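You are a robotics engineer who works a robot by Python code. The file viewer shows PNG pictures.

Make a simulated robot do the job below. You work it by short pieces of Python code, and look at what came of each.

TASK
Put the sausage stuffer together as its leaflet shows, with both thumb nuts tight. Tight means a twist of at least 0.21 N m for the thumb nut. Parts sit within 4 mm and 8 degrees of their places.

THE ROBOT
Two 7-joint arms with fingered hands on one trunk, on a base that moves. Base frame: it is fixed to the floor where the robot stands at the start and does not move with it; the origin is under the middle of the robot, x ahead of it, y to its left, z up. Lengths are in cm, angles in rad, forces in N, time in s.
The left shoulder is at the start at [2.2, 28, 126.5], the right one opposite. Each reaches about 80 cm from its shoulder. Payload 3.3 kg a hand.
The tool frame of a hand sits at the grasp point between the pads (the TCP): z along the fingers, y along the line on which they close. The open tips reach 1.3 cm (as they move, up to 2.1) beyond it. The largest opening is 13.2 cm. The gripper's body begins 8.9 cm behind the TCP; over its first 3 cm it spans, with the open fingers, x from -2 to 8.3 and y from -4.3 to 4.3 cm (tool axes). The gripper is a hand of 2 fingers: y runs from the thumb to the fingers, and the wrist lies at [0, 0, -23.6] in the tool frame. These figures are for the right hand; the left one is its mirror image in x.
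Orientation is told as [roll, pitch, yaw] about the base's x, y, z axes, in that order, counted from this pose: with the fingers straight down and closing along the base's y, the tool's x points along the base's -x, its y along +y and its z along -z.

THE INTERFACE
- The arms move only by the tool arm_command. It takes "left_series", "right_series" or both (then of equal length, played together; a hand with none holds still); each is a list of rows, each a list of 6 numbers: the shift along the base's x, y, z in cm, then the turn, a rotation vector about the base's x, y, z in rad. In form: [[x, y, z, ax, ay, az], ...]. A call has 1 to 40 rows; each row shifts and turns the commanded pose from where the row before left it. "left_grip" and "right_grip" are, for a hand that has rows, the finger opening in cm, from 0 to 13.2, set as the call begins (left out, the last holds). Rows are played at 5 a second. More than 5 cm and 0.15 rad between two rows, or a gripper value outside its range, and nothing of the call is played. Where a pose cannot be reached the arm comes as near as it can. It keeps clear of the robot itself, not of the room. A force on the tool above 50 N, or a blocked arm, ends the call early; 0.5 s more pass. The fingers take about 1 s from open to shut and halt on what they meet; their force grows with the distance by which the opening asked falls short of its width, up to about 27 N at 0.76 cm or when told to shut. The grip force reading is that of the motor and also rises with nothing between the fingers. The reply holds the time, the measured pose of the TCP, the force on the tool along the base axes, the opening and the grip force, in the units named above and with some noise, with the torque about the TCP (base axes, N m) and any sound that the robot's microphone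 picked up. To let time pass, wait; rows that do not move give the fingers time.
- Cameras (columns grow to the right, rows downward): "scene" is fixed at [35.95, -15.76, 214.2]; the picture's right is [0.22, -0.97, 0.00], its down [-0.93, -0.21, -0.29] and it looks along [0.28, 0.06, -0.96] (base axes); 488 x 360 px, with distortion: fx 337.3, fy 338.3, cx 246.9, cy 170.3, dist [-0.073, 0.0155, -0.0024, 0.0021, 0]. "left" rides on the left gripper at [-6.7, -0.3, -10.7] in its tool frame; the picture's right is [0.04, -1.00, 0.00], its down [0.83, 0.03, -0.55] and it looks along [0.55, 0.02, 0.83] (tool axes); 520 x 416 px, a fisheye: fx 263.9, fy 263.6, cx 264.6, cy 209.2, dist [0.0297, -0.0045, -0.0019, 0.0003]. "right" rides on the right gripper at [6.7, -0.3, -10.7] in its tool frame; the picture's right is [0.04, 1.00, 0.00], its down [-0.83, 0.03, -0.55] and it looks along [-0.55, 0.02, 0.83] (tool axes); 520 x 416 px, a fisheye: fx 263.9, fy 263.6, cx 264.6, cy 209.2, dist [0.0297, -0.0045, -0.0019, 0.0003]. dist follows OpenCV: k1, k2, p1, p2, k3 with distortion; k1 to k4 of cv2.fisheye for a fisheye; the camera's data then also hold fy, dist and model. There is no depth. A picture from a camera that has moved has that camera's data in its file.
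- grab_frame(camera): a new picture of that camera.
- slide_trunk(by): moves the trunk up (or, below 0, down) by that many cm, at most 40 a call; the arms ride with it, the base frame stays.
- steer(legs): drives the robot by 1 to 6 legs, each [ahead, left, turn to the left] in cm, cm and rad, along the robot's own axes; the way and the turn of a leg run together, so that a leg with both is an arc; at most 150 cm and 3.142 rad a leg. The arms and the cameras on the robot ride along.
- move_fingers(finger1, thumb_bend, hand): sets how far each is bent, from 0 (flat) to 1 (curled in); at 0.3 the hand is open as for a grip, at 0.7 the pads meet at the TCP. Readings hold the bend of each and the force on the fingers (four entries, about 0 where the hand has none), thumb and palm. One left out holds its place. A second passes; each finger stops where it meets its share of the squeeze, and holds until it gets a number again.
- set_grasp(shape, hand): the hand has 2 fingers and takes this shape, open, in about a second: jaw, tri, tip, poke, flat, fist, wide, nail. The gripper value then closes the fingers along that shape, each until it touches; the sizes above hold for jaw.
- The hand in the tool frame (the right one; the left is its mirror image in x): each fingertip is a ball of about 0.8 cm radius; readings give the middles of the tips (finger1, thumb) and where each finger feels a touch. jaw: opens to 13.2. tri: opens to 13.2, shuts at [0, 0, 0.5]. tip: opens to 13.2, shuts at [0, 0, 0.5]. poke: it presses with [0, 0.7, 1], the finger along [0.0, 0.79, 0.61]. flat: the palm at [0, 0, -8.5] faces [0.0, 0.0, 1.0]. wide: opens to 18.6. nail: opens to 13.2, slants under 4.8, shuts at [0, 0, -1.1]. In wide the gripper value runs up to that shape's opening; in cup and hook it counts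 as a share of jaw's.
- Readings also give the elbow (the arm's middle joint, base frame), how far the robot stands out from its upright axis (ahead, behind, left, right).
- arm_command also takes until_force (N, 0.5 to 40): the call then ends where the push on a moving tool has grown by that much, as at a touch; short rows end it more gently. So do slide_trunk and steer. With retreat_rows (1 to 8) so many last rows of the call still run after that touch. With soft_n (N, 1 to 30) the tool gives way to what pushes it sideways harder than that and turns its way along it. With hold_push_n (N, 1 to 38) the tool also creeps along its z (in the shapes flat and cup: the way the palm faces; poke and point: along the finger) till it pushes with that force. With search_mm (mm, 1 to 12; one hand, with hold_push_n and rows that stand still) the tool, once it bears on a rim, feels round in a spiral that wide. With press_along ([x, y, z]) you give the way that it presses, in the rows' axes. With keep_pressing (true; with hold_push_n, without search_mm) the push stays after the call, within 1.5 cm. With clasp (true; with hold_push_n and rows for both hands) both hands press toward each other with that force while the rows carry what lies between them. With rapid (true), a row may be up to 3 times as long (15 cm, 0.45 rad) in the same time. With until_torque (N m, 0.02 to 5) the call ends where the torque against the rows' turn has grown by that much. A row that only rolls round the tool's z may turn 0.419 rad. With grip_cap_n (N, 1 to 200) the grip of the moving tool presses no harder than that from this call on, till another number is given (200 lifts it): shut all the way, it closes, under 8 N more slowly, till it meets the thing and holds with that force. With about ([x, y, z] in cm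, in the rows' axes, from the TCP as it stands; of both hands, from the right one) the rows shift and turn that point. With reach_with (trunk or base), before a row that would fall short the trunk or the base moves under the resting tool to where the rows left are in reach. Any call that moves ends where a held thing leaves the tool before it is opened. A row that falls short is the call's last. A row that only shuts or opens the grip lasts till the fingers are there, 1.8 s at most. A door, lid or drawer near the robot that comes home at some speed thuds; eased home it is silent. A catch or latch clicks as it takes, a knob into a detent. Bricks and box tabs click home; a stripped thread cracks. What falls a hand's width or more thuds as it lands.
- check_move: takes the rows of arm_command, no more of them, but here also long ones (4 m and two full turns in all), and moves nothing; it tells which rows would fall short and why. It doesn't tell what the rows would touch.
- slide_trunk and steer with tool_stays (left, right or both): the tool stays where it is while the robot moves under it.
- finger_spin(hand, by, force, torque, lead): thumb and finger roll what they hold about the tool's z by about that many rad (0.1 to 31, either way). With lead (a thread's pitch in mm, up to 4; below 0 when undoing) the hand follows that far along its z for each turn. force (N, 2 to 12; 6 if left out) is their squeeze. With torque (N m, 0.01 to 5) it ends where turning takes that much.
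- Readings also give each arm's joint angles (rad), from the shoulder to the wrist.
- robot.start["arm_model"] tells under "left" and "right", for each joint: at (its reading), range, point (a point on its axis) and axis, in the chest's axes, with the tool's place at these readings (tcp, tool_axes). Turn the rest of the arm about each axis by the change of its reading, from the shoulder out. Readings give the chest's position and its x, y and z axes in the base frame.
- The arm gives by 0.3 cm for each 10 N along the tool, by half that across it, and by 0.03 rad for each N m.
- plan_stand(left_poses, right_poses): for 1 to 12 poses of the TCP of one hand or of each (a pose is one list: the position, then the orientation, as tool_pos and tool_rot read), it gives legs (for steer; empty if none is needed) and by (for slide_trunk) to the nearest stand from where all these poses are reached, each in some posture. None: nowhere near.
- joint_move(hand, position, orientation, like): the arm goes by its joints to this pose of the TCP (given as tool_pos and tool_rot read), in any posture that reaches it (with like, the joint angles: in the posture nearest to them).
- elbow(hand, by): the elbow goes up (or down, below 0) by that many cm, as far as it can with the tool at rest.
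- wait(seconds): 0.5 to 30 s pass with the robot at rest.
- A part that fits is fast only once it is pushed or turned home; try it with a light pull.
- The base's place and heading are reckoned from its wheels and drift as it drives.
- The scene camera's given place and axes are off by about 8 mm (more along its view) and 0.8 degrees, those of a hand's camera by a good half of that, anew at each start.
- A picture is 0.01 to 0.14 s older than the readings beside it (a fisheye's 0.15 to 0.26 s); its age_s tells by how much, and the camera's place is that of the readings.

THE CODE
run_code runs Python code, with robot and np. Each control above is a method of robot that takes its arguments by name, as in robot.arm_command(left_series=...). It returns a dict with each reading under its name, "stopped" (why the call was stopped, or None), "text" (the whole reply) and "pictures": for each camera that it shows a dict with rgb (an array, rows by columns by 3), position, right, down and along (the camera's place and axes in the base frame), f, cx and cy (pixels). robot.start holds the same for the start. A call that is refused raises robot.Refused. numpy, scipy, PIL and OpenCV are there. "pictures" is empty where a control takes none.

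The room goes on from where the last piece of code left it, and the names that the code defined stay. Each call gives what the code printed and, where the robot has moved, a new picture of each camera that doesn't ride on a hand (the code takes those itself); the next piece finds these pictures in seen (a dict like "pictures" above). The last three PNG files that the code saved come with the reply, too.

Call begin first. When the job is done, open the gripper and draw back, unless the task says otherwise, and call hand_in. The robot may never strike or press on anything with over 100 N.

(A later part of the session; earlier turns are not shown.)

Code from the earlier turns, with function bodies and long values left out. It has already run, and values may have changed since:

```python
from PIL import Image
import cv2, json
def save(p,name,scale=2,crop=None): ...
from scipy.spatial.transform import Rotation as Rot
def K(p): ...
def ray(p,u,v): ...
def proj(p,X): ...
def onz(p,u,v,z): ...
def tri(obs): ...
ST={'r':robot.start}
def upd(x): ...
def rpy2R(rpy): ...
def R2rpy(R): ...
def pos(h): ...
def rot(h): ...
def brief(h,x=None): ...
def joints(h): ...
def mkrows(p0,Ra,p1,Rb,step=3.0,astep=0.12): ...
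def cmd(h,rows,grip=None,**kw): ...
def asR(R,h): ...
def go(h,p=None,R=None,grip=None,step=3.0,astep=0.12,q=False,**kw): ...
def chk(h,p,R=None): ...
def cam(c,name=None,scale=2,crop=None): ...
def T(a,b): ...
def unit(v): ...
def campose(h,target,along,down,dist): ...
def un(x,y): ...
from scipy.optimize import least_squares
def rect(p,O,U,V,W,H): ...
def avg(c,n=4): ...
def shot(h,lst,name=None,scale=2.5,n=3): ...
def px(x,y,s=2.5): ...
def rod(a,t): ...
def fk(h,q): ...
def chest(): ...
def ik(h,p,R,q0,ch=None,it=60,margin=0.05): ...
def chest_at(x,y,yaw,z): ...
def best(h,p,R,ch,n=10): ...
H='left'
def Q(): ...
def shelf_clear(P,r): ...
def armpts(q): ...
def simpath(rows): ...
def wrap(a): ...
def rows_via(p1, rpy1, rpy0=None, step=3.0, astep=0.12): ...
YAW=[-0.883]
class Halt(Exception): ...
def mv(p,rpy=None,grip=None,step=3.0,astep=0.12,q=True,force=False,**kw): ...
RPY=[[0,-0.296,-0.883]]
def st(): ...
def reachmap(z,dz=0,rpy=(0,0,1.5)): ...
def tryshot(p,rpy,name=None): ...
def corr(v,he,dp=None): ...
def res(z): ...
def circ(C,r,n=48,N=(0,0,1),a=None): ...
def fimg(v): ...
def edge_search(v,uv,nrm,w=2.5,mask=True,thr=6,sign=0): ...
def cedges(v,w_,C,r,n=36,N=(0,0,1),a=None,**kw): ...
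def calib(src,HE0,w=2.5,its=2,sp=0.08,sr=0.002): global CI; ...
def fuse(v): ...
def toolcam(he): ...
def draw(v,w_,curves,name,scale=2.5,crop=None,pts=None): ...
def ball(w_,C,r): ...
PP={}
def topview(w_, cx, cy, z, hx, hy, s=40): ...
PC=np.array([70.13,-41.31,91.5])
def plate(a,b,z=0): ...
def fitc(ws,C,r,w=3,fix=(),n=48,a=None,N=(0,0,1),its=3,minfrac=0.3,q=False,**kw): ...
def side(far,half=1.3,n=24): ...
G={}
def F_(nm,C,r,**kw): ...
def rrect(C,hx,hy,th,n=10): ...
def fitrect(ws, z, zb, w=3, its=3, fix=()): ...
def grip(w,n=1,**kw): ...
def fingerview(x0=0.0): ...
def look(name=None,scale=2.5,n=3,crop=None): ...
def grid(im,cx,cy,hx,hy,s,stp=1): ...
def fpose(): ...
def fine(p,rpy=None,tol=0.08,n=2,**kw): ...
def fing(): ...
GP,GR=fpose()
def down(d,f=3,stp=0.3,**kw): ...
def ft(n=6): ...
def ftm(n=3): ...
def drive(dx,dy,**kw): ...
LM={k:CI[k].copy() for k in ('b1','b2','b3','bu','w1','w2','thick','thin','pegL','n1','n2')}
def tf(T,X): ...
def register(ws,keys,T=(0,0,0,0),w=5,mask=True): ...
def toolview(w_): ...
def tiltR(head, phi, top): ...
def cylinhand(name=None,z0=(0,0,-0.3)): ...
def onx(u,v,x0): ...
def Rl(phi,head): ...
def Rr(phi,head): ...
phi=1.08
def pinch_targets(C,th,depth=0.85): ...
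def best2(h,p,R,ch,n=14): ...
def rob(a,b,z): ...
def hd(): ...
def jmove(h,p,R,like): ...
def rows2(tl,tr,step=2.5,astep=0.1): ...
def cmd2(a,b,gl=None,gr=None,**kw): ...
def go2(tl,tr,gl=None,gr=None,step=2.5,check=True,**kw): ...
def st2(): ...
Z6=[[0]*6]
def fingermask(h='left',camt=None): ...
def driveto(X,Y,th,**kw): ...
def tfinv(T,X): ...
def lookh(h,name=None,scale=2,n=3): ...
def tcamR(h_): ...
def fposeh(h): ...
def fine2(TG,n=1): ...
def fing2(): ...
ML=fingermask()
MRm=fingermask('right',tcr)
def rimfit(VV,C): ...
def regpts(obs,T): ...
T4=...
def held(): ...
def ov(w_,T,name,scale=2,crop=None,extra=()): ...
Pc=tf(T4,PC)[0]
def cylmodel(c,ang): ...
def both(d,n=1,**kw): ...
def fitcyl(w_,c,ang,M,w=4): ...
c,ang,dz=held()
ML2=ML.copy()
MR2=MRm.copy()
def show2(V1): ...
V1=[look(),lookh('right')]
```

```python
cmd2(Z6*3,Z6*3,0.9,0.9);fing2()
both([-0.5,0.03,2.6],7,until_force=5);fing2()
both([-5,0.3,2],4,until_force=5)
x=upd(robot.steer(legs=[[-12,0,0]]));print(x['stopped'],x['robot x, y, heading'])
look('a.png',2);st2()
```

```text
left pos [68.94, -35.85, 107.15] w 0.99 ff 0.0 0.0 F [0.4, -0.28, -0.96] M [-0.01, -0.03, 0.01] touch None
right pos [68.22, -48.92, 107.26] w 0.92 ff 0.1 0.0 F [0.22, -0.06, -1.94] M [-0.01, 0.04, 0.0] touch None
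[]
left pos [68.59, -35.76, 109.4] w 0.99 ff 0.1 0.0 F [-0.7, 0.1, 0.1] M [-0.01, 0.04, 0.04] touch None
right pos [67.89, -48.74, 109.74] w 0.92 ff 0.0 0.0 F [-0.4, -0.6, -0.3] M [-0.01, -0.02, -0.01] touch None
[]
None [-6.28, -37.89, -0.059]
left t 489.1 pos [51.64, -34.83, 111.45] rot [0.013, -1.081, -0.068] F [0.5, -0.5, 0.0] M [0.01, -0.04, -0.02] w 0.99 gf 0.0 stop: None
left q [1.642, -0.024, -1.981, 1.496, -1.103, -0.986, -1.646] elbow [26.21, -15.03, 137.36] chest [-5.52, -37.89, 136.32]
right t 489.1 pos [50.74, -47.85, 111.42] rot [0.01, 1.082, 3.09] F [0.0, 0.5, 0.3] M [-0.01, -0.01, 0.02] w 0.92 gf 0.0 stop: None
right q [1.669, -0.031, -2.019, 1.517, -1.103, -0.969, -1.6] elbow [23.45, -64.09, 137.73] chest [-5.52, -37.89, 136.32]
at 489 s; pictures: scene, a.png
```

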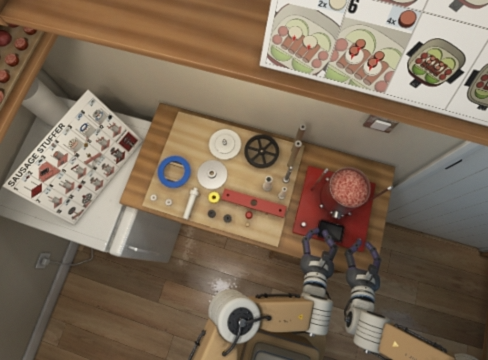

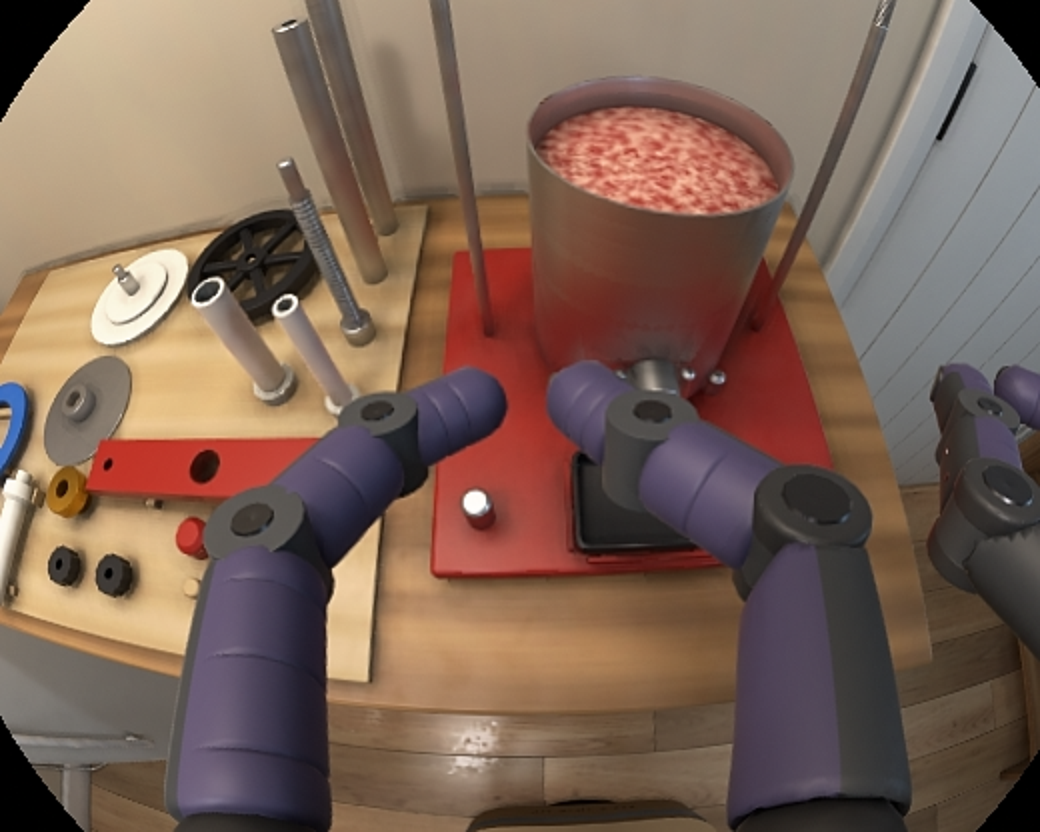

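```python
go2((rob(52,14,116),Rl(phi,hd())),(rob(52,-14,116),Rr(phi,hd())))
go2((rob(42,24,116),Rl(0.3,hd())),(rob(38,-28,118),Rr(0.3,hd())),13.2,13.2);st2()
driveto(4,-29,-0.895);st()
w1=look('a.png',2)
```

```text
left t 493.9 pos [36.82, -16.32, 115.9] rot [0.0, -0.296, -0.061] F [-0.1, -0.8, 0.4] M [0.02, 0.01, -0.01] w 13.09 gf 0.1 stop: None
left q [2.182, 0.574, -2.037, 2.059, -1.192, 0.096, -1.702] elbow [20.22, 2.32, 150.2] chest [-5.73, -37.82, 136.37]
right t 493.9 pos [30.15, -68.01, 118.11] rot [-0.004, 0.298, 3.085] F [0.6, -0.1, -0.1] M [0.03, 0.02, 0.0] w 13.19 gf 0.3 stop: None
right q [2.334, 0.745, -2.072, 2.243, -1.223, 0.154, -1.703] elbow [10.85, -84.91, 151.15] chest [-5.73, -37.82, 136.37]
drive None [4.09, -28.38, -0.851]
left t 497.8 pos [49.31, -44.1, 115.81] rot [-0.006, -0.297, -0.857] F [0.1, -0.1, 0.6] M [-0.03, 0.03, 0.03] w 13.09 gf 0.0 stop: None
left q [2.182, 0.579, -2.037, 2.059, -1.19, 0.096, -1.703] elbow [51.31, -19.02, 150.15] chest [4.45, -28.63, 136.27]
shelf 8.6
at 498 s; pictures: scene, a.png
```

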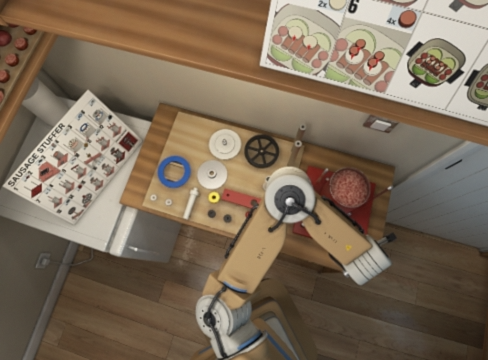

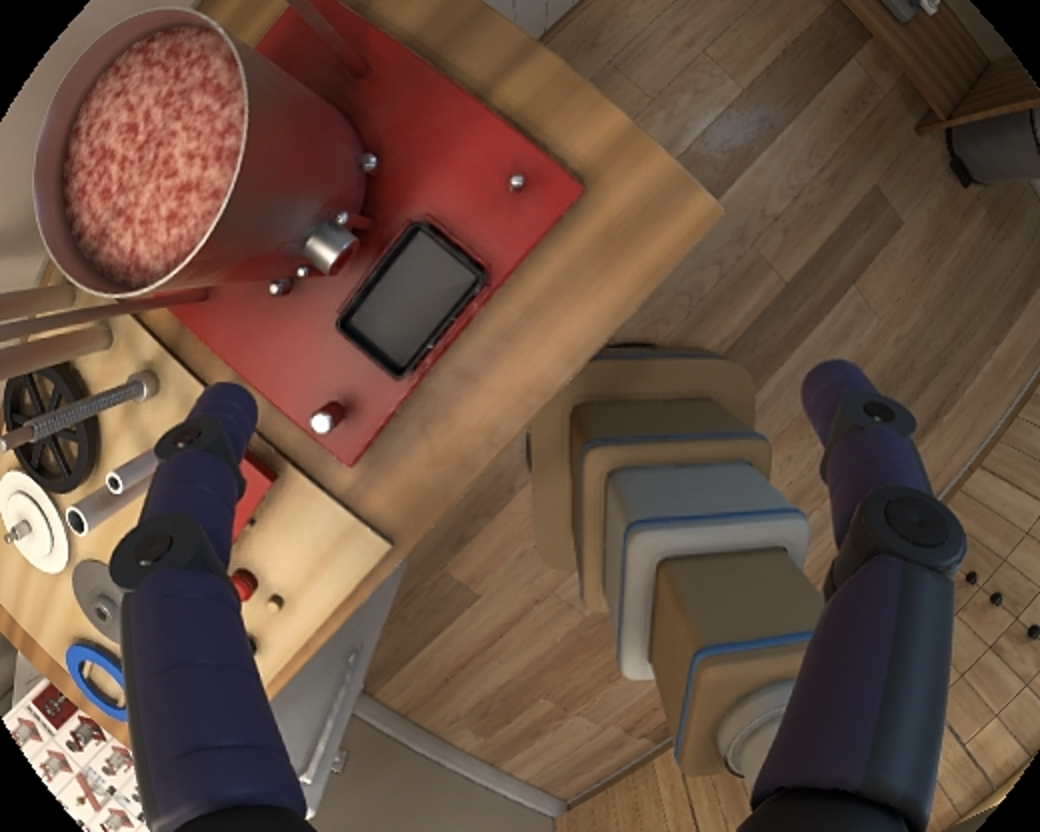

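```python
T5=regpts([(w1,'pegL',(321,422)),(w1,'pegR',(517,182)),(w1,'thin',(116,483)),(w1,'thick',(76,520)),(w1,'pNR',(370,161)),(w1,'pNL',(276,288)),(w1,'pinL',(302,272)),(w1,'pinR',(342,217))],T4)
YAW[0]=-0.857;RPY[0]=[0,-0.297,-0.857]
mv([47,-43,112],[0,0,1.2]);mv([48,-41,108],[0,0,3.1]);st()
B=tf(T5,[12.9,-28.5,0])[0];print(B,-0.885+T5[2])
driveto(B[0],B[1],-0.885+T5[2] if abs(-0.885+T5[2]-hd())>0.03 else hd());st()
```

```text
T [-1.149  0.491  0.005 -0.104] [-0.3  0.7 -0.3 -1.  -1.2 -0.3 -0.1  0.5 -0.1  0.8  0.5 -0.2  0.7 -0.8  0.2  0.5 -0.5]
left t 505.9 pos [48.04, -41.11, 107.86] rot [-0.004, -0.003, 3.104] F [0.0, 0.9, -0.2] M [-0.01, 0.05, -0.02] w 13.09 gf 0.1 stop: None
left q [1.93, 0.548, -2.025, 1.843, -1.237, 0.223, 2.082] elbow [52.81, -21.8, 143.93] chest [4.28, -28.79, 136.21]
shelf 11.6
[ 11.814 -28.251  -0.104] -0.8803531417861539
drive None [11.85, -28.46, -0.858]
left t 507.6 pos [55.85, -41.22, 107.89] rot [0.002, 0.0, 3.1] F [-0.6, 0.0, -0.2] M [-0.01, 0.01, 0.01] w 13.09 gf 0.0 stop: None
left q [1.93, 0.552, -2.023, 1.854, -1.236, 0.216, 2.086] elbow [60.81, -21.81, 144.27] chest [12.28, -28.72, 136.33]
shelf 8.0
at 508 s; pictures: scene
```

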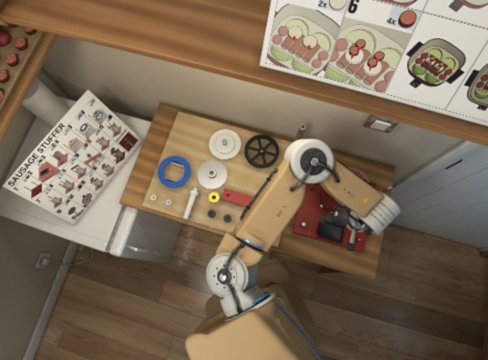

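```python
SHX=[63.0]
def shelf_clear(P,r):
    P=np.atleast_2d(P); dx=np.maximum(SHX[0]-P[:,0],0); dz=np.maximum(158.5-P[:,2],0)
    return (np.hypot(dx,dz)-r).min()
SV=[]
mv([56,-41,112]);SV.append(look('a.png',2))
mv([66,-40.8,112]);SV.append(look('b.png',2));st()
mv([60,-47,112]);SV.append(look())
mv([59,-35,111.5]);SV.append(look())
Pc=tf(T5,PC)[0]
rim=fitc(SV,[Pc[0],Pc[1],107.7],6.45,w=5,sign=1,n=60)
mv([56,-34,104]);upd(robot.slide_trunk(by=4.5));st()
mv([60,-26,108]);SV.append(look())
mv([60,-12,107]);SV.append(look());mv([62,2,106]);SV.append(look());st()
T6=register(SV,list(LM),T5,w=5)
```

```text
left t 510.8 pos [66.05, -41.07, 112.19] rot [0.002, -0.002, 3.101] F [-0.2, 0.9, -0.2] M [-0.01, -0.01, -0.02] w 13.09 gf 0.1 stop: None
left q [2.04, 0.555, -2.185, 1.449, -1.264, 0.431, 1.655] elbow [60.15, -20.73, 146.7] chest [12.33, -28.73, 136.37]
shelf 5.6
[ 68.921 -40.877 107.74    6.443] views 4 pts 198 mad 0.52
left t 518.3 pos [56.0, -34.17, 108.28] rot [-0.001, 0.001, 3.1] F [0.3, -1.0, 0.2] M [-0.02, 0.0, -0.01] w 13.09 gf 0.1 stop: None
left q [1.62, 0.819, -1.71, 2.065, -1.463, -0.024, 2.059] elbow [63.38, -15.78, 141.51] chest [12.22, -28.63, 140.71]
shelf 10.6
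left t 525.4 pos [62.33, 1.95, 105.96] rot [0.001, 0.002, 3.096] F [0.1, 0.0, 0.2] M [-0.01, 0.03, -0.03] w 13.09 gf 0.1 stop: None
left q [1.248, 2.061, -1.628, 2.056, -1.192, -0.024, 0.799] elbow [47.95, 14.34, 144.17] chest [12.07, -28.38, 140.8]
shelf 14.3
T [-1.23   0.37   0.006  0.058] 56 mad 0.34
at 525 s; pictures: scene, a.png, b.png
```

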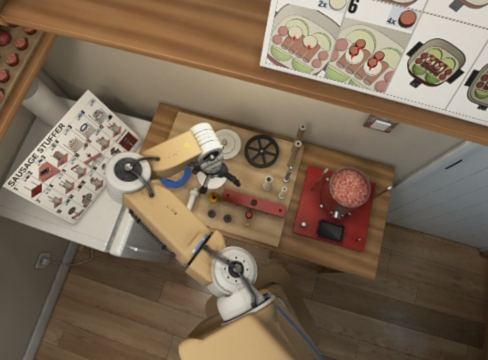

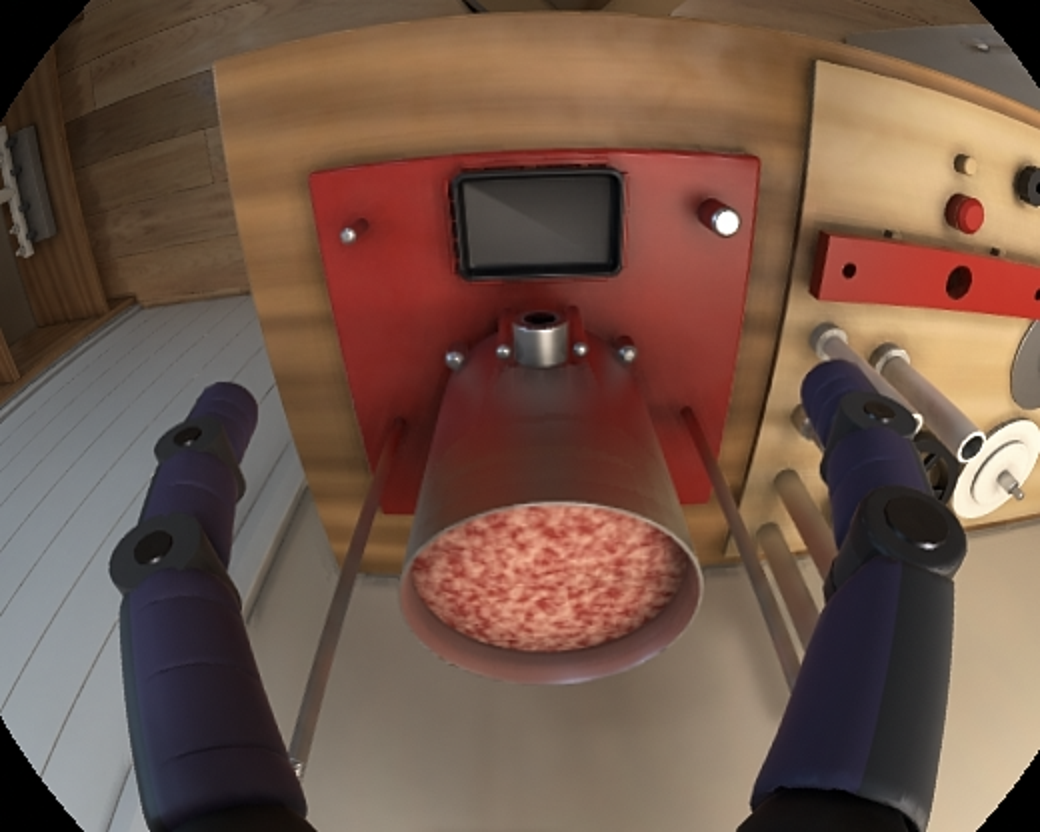

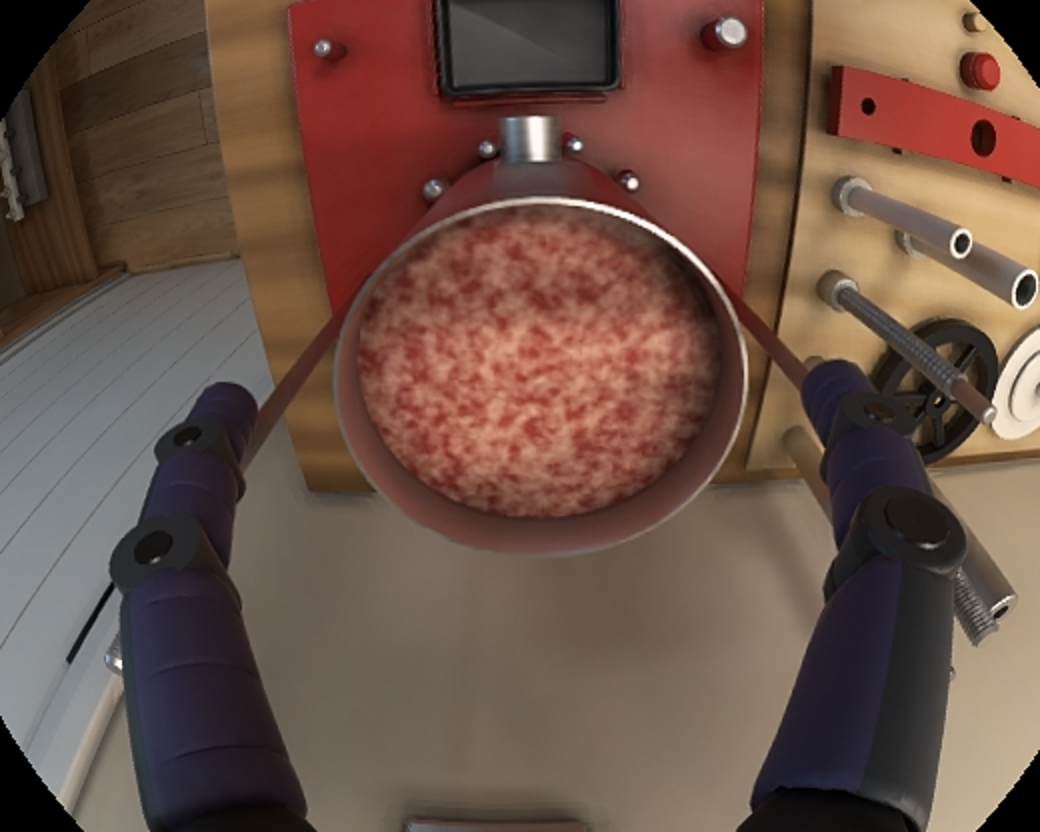

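```python
RIM=np.array([68.94,-40.88,107.74]);TT=T6.copy()
def M2O(X): return tf(TT,np.array(X,float)[:3])[0]
pc=M2O(G['pist']);print(pc)
mv([pc[0]-6,pc[1],101],[0,0,3.1],grip=4.5);w1=look();M=fingermask()
mv([pc[0],pc[1],99]);w2=look();st()
z=fitc([w1,w2],pc,6.155,w=3,mask=M,fix=(3,));pc=z[:3]
def sideview(w_,C,hw,z0,z1,s=80):
    d=np.array(C[:2])-w_['position'][:2];d=unit([d[0],d[1],0]);r_=np.array([d[1],-d[0],0])
    im=rect(w_,np.array([C[0],C[1],z1])-hw*r_,2*hw*r_,[0,0,z0-z1],int(2*hw*s),int((z1-z0)*s)).copy()
    for z_ in np.arange(np.ceil(z0),z1):
        k=int((z1-z_)*s);cv2.line(im,(0,k),(14,k),(0,255,0));cv2.putText(im,f'{z_:.0f}',(16,k+4),0,0.45,(0,200,0))
    for y_ in np.arange(-np.floor(hw),hw+0.01): k=int((hw+y_)*s);cv2.line(im,(k,0),(k,12),(0,255,0))
    return im
Image.fromarray(np.hstack([sideview(w_,pc,3,90,97) for w_ in (w1,w2)])).save('a.png');save(w2,'b.png',2)
```

```text
[79.676  4.528 91.551]
left t 529.0 pos [79.76, 4.6, 98.91] rot [-0.003, -0.007, 3.105] F [0.0, 0.4, 0.3] M [0.02, 0.02, -0.03] w 4.44 gf 0.0 stop: None
left q [1.117, 1.386, -1.731, 0.724, -1.082, 0.38, 0.264] elbow [60.46, 1.54, 136.76] chest [12.22, -28.42, 140.71]
shelf 15.5
[79.673  4.491 91.551  6.155] views 2 pts 74 mad 0.19
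at 529 s; pictures: scene, a.png, b.png
```

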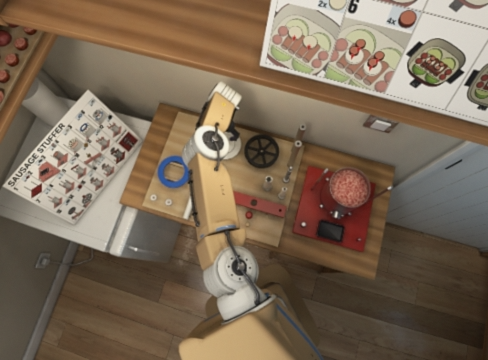

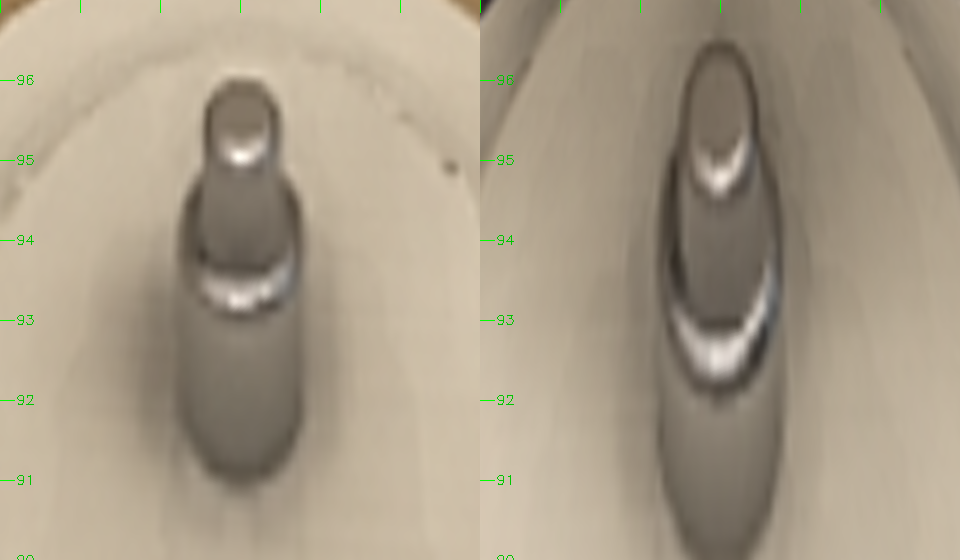

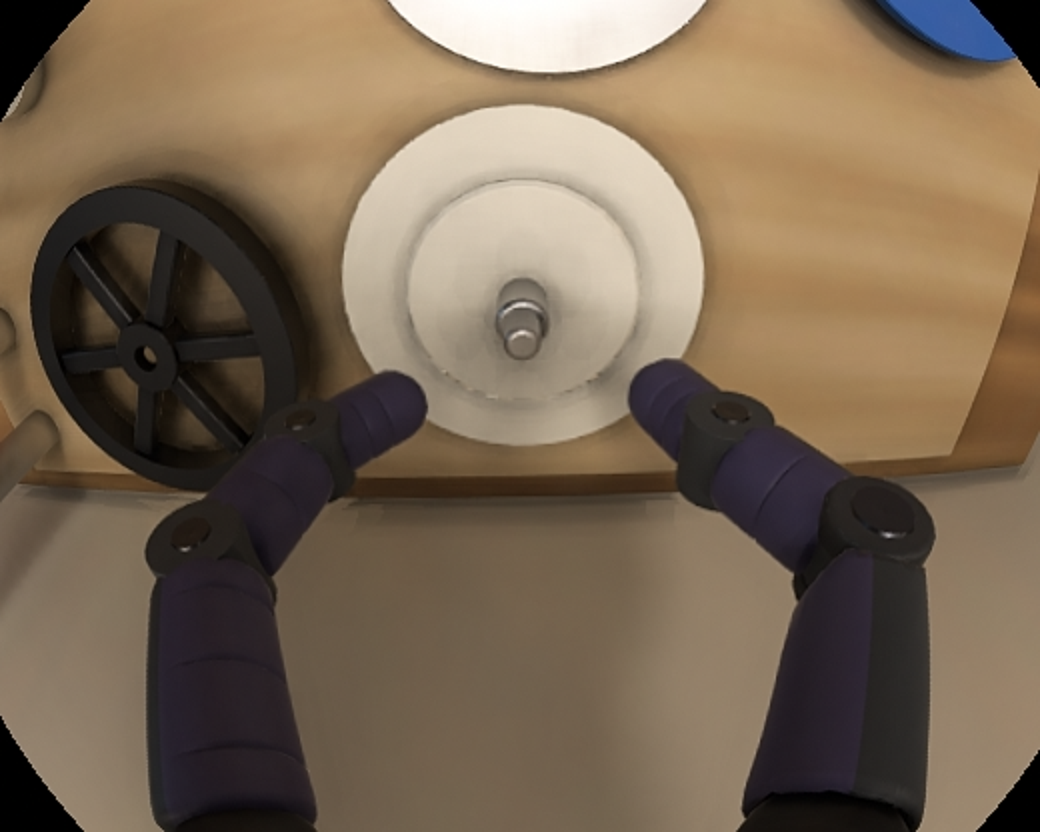

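```python
def pick(p,rpy,open_,cap,above=2.0,lift=2.5,name='a.png'):
    p=np.array(p,float)
    mv(p+[0,0,above],rpy,grip=open_,step=1.5,until_force=4);fine(p+[0,0,above],n=1)
    a,_=fpose();d=p-a;n=int(np.ceil(above/0.5));x=cmd(H,[list(d/n)+[0,0,0]]*n,until_force=3)
    if x['stopped']: print('STOP',x['stopped'],fpose()[0]);raise Halt('touch on the way down')
    a,_=fpose();d=p-a
    if np.linalg.norm(d[:2])>0.12: cmd(H,[list(0.8*d)+[0,0,0]])
    print('at',fpose()[0],'want',p)
    grip(0,3,grip_cap_n=cap);fing();GP[:]=fpose()[0]
    if lift:
        n=int(np.ceil(lift/0.6));cmd(H,[[0,0,lift/n,0,0,0]]*n);upd(robot.wait(seconds=0.5));fing();print('F',ST['r']['left_mean force'])
    return look(name,2)
w1=pick([pc[0],pc[1]-0.05,93.75],[0,0,3.1],3.2,15)
def inhand(w_,C,r_,**kw):
    v=toolview(w_);kw.setdefault('mask',fingermask());return fitc([v],C,r_,**kw)
def fitc5(w_,C,r_,N=(0,0,1),w=4,mask=True,a=None,n=72,extra=None,sign=0,thr=6):
    # centre and tilt of one circle (plus optional coaxial circles: (offset along N, r, angles, sign))
    z=np.r_[np.array(C,float),0,0];N=unit(N);aa=np.linspace(0,2*np.pi,n,endpoint=False) if a is None else a
    cl=[(0,r_,aa,sign)]+list(extra or [])
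    def ax(z): return Rot.from_rotvec([z[3],z[4],0]).apply(N)
    for ww in (w,2.5,1.75):
        E=[cedges(w_,w_,z[:3]+o*ax(z),rr,N=ax(z),a=A_,w=ww,mask=mask,sign=sg,thr=thr) for o,rr,A_,sg in cl]
        def rs(z): return np.concatenate([((proj(w_,circ(z[:3]+o*ax(z),rr,N=ax(z),a=a_))-e)*nr).sum(1) for (o,rr,_,_),(a_,e,nr) in zip(cl,E)]+[z[3:]/0.1])
        so=least_squares(rs,z,loss='cauchy',f_scale=0.5);z=so.x
    print('circle',z[:3],'tilt',z[3:],[len(e[0]) for e in E],np.median(np.abs(so.fun)).round(2));return z[:3],ax(z)
a,R=fpose();C,ax=fitc5(w1,a+[0,0,91.55-GP[2]],6.155,mask=fingermask());print('offset',C-a)
```

```text
fine [79.648  4.569 95.853] err [ 0.025 -0.129 -0.103] rot [-0.005  0.001  0.005]
at [79.658  4.547 93.8  ] want [79.673  4.441 93.75 ]
w 1.17 gf 14.7 tips [[0.01, 1.31, 0.54], [0.07, -1.33, 0.42]] ff [13.9, 0.0, 0.1, 0.1, 14.1, 0.0] F [0.6, -0.2, 0.0] M [0.0, 0.0, 0.02] ['left_touch: [[0.1, 0.84, 0.52], [-0.01, -0.85, 0.37]]']
w 1.17 gf 15.2 tips [[0.01, 1.31, 0.54], [0.07, -1.33, 0.42]] ff [13.9, 0.0, 0.0, 0.0, 13.9, 0.1] F [0.3, -0.4, -1.0] M [0.0, -0.02, -0.01] ['left_touch: [[0.14, 0.78, 0.52], [0.04, -0.83, 0.39]]']
F [-0.31, -0.18, -2.01]
circle [79.7    4.424 93.996] tilt [-0.007 -0.   ] [53] 0.15
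offset [ 0.058 -0.028 -2.256]
at 539 s; pictures: scene, a.png
```

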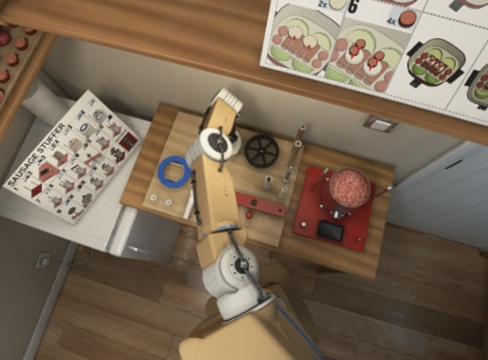

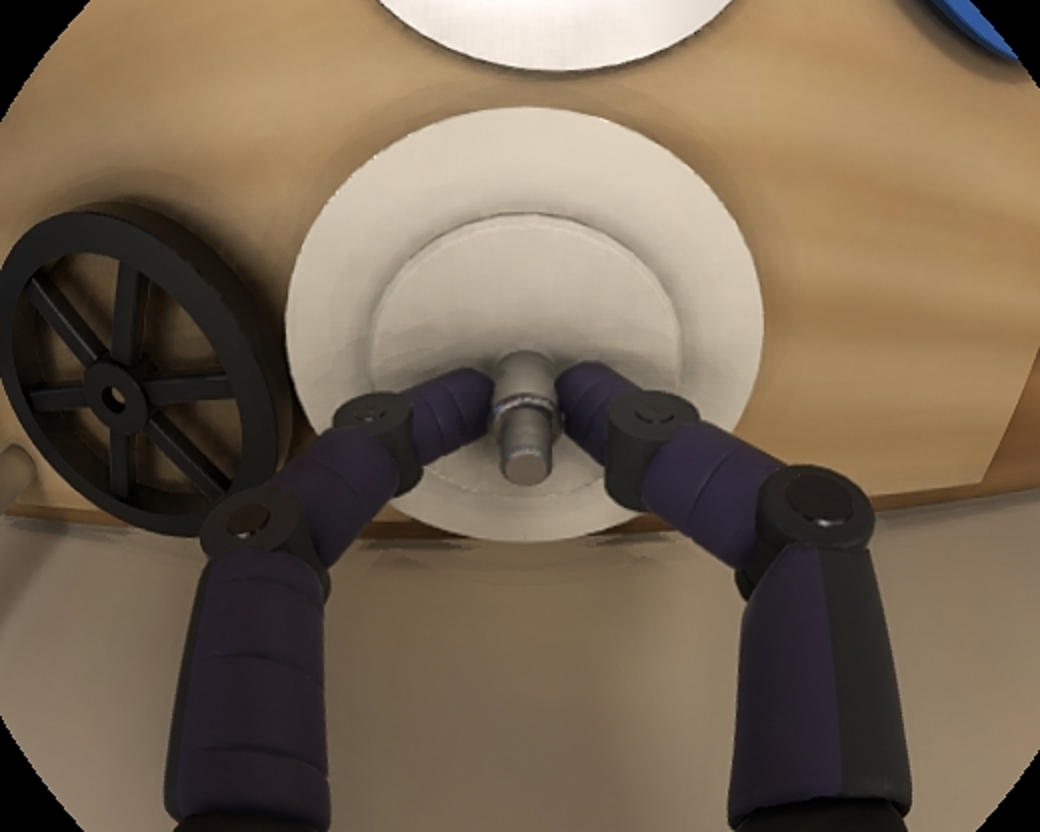

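```python
def to_stuffer(zt=112.5,z=107,yaw=3.1):
    mv([62,1,z],[0,0,yaw]);mv([60,-12,z]);mv([59,-27,z+1]);mv([57,-33,zt-1]);mv([58,-40.5,zt]);st()
def to_board(z=107,yaw=3.1):
    a=pos(H);mv([58,-40.5,a[2]]);mv([57,-33,min(a[2],111)],[0,0,yaw]);mv([59.5,-27,z+1]);mv([60,-12,z]);mv([62,1,z]);st()
mv([76,4.4,104]);to_stuffer()
off=C-a
mv([RIM[0]-off[0],RIM[1]-off[1],112.3],step=1.5,until_force=4);fine([RIM[0]-off[0],RIM[1]-off[1],111.4],n=1);st()
w1=look('a.png',2);a,R=fpose();C,ax=fitc5(w1,a+off,6.155,mask=fingermask());print('offset',C-a)
r2=fitc([w1],RIM,6.45,w=4,sign=1,n=72,mask=fingermask(),fix=(2,3),minfrac=0.1)
```

```text
left t 548.5 pos [57.93, -40.47, 112.6] rot [-0.001, -0.002, 3.097] F [0.0, 0.9, -1.7] M [-0.01, 0.0, 0.01] w 1.11 gf 15.1 stop: None
left q [1.927, 0.593, -2.032, 1.805, -1.253, 0.225, 1.997] elbow [61.25, -20.91, 148.54] chest [12.16, -28.6, 141.06]
shelf 3.4
fine [ 68.816 -40.842 111.413] err [ 0.067 -0.01  -0.013] rot [-0.003 -0.005  0.003]
left t 554.9 pos [68.81, -40.83, 111.43] rot [-0.002, -0.005, 3.098] F [0.6, 0.3, -1.8] M [0.02, 0.0, 0.0] w 1.2 gf 14.9 stop: None
left q [1.869, 0.559, -2.161, 1.281, -1.225, 0.365, 1.525] elbow [61.42, -21.54, 147.07] chest [12.25, -28.7, 141.02]
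shelf 5.0
circle [ 68.852 -40.907 109.14 ] tilt [-0.009  0.008] [53] 0.08
offset [ 0.041 -0.035 -2.28 ]
[ 68.883 -40.845 107.74    6.45 ] views 1 pts 23 mad 0.09
at 555 s; pictures: scene, a.png
```

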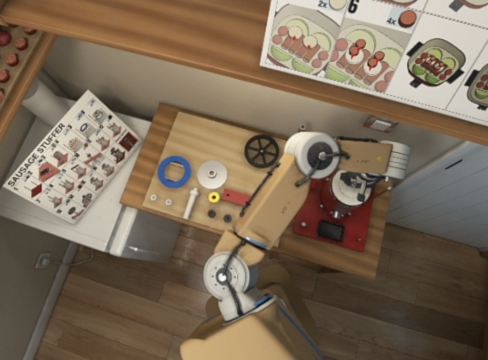

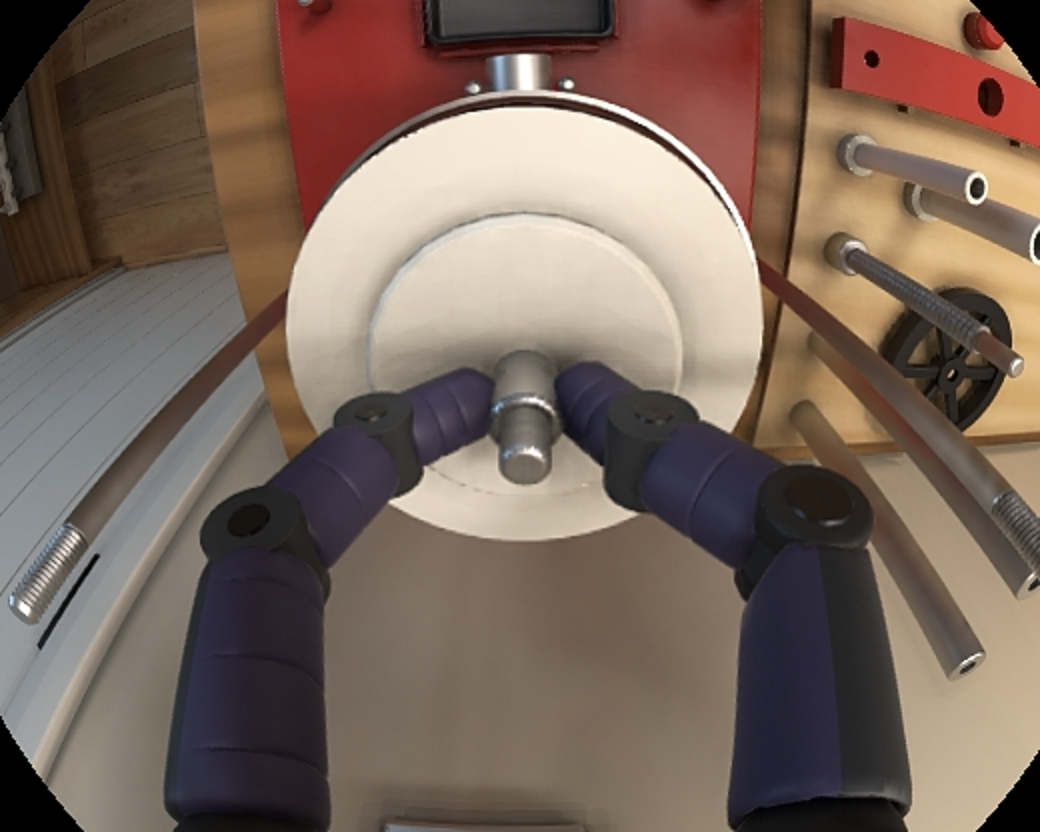

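```python
cmd(H,[[0.1,0.04,-0.6,0,0,0]]*1+[[0,0,-0.4,0,0,0]]*3,until_force=3);print(ST['r']['stopped'],fpose()[0])
def reltop(w_,C,r_):
    C2,ax=fitc5(w_,C,r_,mask=fingermask());r2=fitc([w_],RIM,6.45,w=3,sign=1,n=72,mask=fingermask(),fix=(3,),minfrac=0.1);print('rel',C2-r2[:3]);return C2,r2
w1=look();reltop(w1,fpose()[0]+off,6.155)
down(1.4,3,0.2);w1=look('a.png',2);reltop(w1,fpose()[0]+off,6.155);
```

```text
None [ 69.015 -40.762 109.574]
circle [ 69.06  -40.767 107.23 ] tilt [-0.009  0.006] [53] 0.09
[ 68.899 -40.756 107.637   6.45 ] views 1 pts 52 mad 0.11
rel [ 0.161 -0.011 -0.406]
down stopped in row 7 (left hand): the force on the tool changed by as much as was asked; the commanded pose now lies on the row's line, as far along as the tool got [ 68.94  -40.729 108.747] [0.3, 0.2, -0.3] [-0.01, 0.0, 0.01]
circle [ 69.029 -40.775 106.416] tilt [-0.003 -0.002] [53] 0.11
[ 68.881 -40.885 107.805   6.45 ] views 1 pts 35 mad 0.22
rel [ 0.148  0.11  -1.389]
at 560 s; pictures: scene, a.png
```

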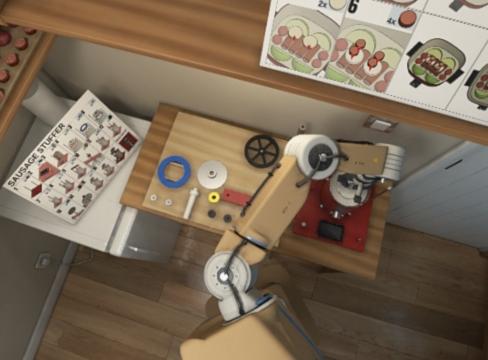

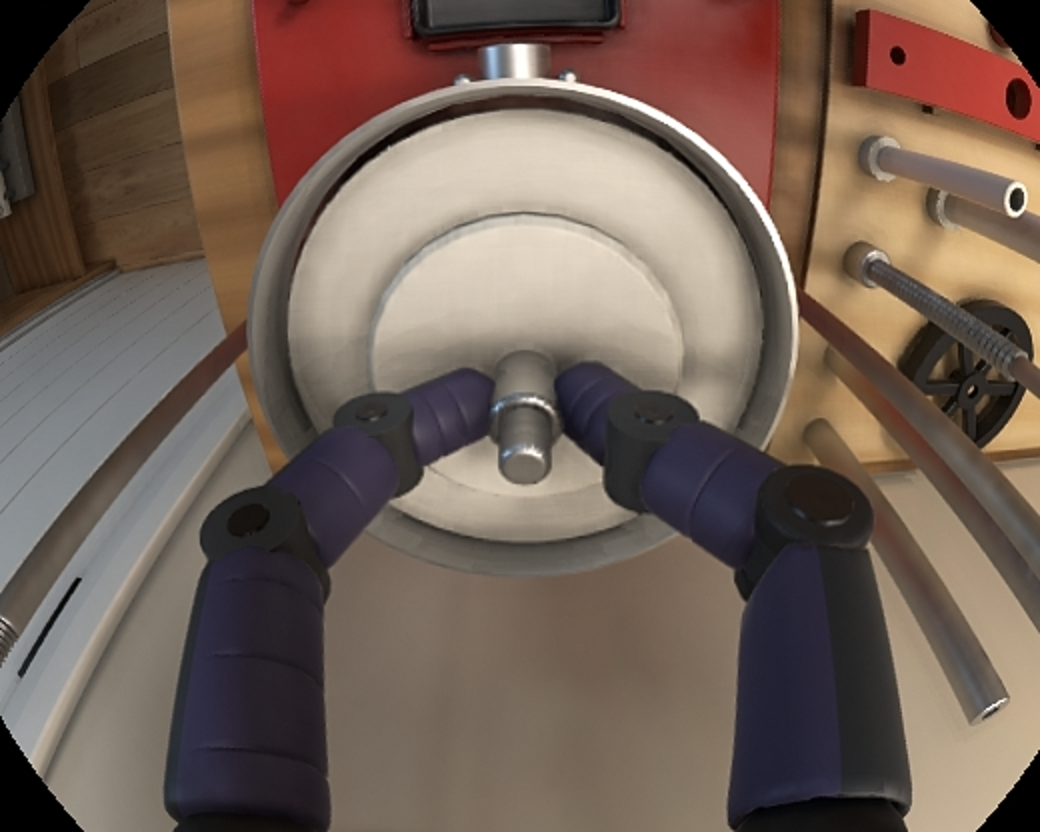

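```python
cmd(H,[[-0.08,-0.09,0.03,0,0,0]]);print(fpose()[0])
grip(4,2);mv(pos(H)+[0,0,4.5],step=1.2)
RV_=[look()];M4=fingermask()
for p_,yw in (([64,-41,114],3.1),([63,-46,114],3.4),([63,-36,114],2.8),([59,-41,114.5],3.1)):
    mv(p_,[0,0,yw]);RV_.append(look())
save(RV_[1],'a.png',2);st()
def fitrod(ws,C,r_,z0,z1,w=4,mask=True,tilt=False,fixr=False,n=14,thr=5,q=False):
    # silhouette of a near-vertical cylinder; C=(x,y) at mid height
    z=np.r_[C[0],C[1],r_,0,0];zs=np.linspace(z0,z1,n);zm=0.5*(z0+z1);free=[0,1]+([] if fixr else [2])+([3,4] if tilt else [])
    def sil(z,w_):
        A=np.c_[z[0]+z[3]*(zs-zm),z[1]+z[4]*(zs-zm),zs];d=A[:,:2]-w_['position'][:2];L=np.linalg.norm(d,axis=1)[:,None];u=d/L;nn=np.c_[-u[:,1],u[:,0]]
        s_=np.clip(z[2]/L,0,0.99);c_=np.sqrt(1-s_**2)
        return np.r_[A+np.c_[z[2]*(c_*nn-s_*u),0*zs],A+np.c_[z[2]*(-c_*nn-s_*u),0*zs]]
    for ww in (w,max(2,w/2),1.5):
        E=[]
        for w_ in ws:
            P_=sil(z,w_);uv=proj(w_,P_);t=proj(w_,P_+[0,0,0.02])-uv;t/=np.linalg.norm(t,axis=1)[:,None];nr=np.c_[t[:,1],-t[:,0]]
            e,ok=edge_search(w_,uv,nr,w=ww,mask=mask,thr=thr);ok=np.tile(ok[:n]&ok[n:],2);E.append((w_,ok,e,nr))
        def rs(t):
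            y=z.copy();y[free]=t;return np.concatenate([((proj(w_,sil(y,w_))-e)*nr).sum(1)[ok] for w_,ok,e,nr in E]+[(y[:2]-C[:2])*0.05])
        so=least_squares(rs,z[free],loss='cauchy',f_scale=0.5);z[free]=so.x
    if not q: print('rod',z,[int(e[1].sum()) for e in E],np.median(np.abs(so.fun)).round(2))
    return z
rL=fitrod(RV_,M2O(PP['rbL']),0.38,104,115,mask=M4);rR=fitrod(RV_,M2O(PP['rbR']),0.38,104,115,mask=M4)
print('mid',0.5*(rL+rR)[:2],np.linalg.norm((rL-rR)[:2]))
r2=fitc(RV_,RIM,6.45,w=3,sign=1,n=72,mask=M4);ps_=fitrod(RV_,RIM,0.77,107.2,108.7,mask=M4,n=6)
pz=fitc(RV_,[RIM[0],RIM[1],106.45],6.155,w=3,a=side(True,1.4),mask=M4,fix=(3,))
```

```text
[ 68.903 -40.889 108.795]
left t 570.3 pos [59.03, -40.96, 114.5] rot [-0.007, 0.0, 3.1] F [-0.4, 0.1, 0.3] M [-0.03, 0.04, -0.02] w 3.97 gf 0.1 stop: None
left q [1.993, 0.569, -2.08, 1.756, -1.243, 0.295, 1.96] elbow [60.49, -21.08, 150.55] chest [12.15, -28.75, 141.1]
shelf 1.9
rod [ 69.417 -31.184   0.392   0.      0.   ] [22, 0, 0, 0, 0] 0.11
rod [ 67.36  -48.236   0.302   0.      0.   ] [24, 0, 0, 0, 0] 0.12
mid [ 68.388 -39.71 ] 17.176120110373304
[ 68.903 -40.76  107.56    6.405] views 5 pts 151 mad 0.46
rod [ 69.018 -40.933   0.812   0.      0.   ] [2, 6, 6, 10, 12] 0.21
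[ 68.997 -40.934 106.447   6.155] views 5 pts 90 mad 0.26
at 570 s; pictures: scene, a.png
```

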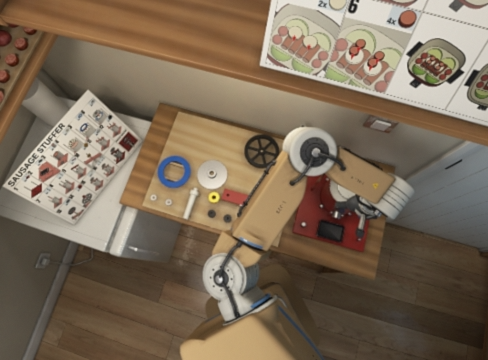

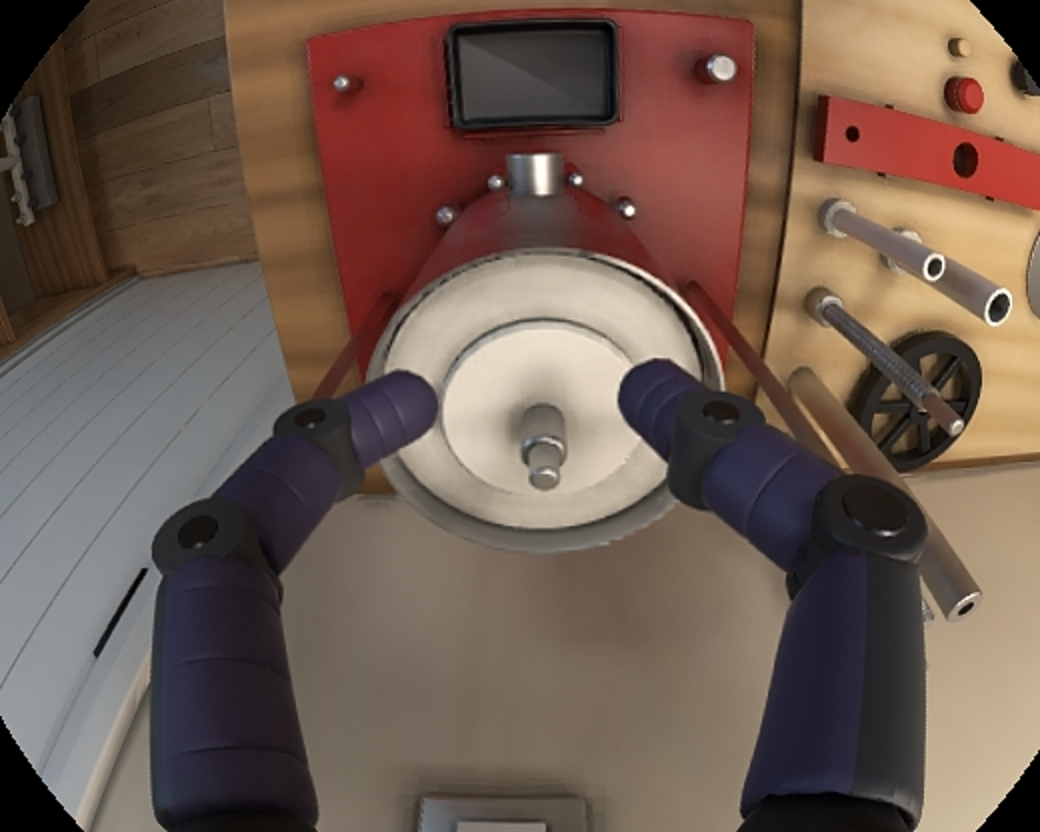

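```python
PS=np.array([69.0,-40.93,106.45])
mv([58,-40.5,112],[0,0,3.1]);to_board()
rc=M2O(G['ringO']);print(rc)
upd(robot.set_grasp(shape='wide',hand='left'));grip(14.6)
mv([58,rc[1],97],[0,0,3.1]);w1=look('a.png',2);M=fingermask()
mv([rc[0],rc[1],97]);w2=look();st()
ro=fitc([w1,w2],rc,6.19,w=3,mask=M,a=side(True,1.5));ri=fitc([w1,w2],rc,4.01,w=3,mask=M,a=side(False,1.5))
Image.fromarray(np.vstack([sideview(w1,[rc[0]+4.0,rc[1]],4,90,94),sideview(w1,[rc[0]-6.2,rc[1]],4,90,94)])).save('b.png')
```

```text
left t 577.4 pos [62.11, 0.98, 106.96] rot [-0.003, -0.001, 3.108] F [-0.4, -0.4, -0.4] M [0.02, -0.02, 0.0] w 3.97 gf 0.0 stop: None
left q [1.175, 2.042, -1.571, 2.093, -1.175, -0.023, 0.871] elbow [48.62, 13.65, 145.6] chest [12.14, -28.48, 141.11]
shelf 13.0
[64.41  20.305 92.306]
left t 583.9 pos [64.35, 20.21, 96.85] rot [-0.003, 0.004, 3.095] F [-0.2, 0.5, -0.7] M [0.03, -0.01, 0.02] w 14.89 gf 0.1 stop: None
left q [1.346, 1.944, -2.339, 1.234, -0.632, 0.356, 0.253] elbow [49.9, 13.52, 141.16] chest [12.14, -28.3, 141.14]
shelf 15.3
[64.184 20.281 92.716  6.024] views 2 pts 48 mad 0.14
[64.286 20.262 92.545  3.942] views 2 pts 48 mad 0.16
at 584 s; pictures: scene, a.png, b.png
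```

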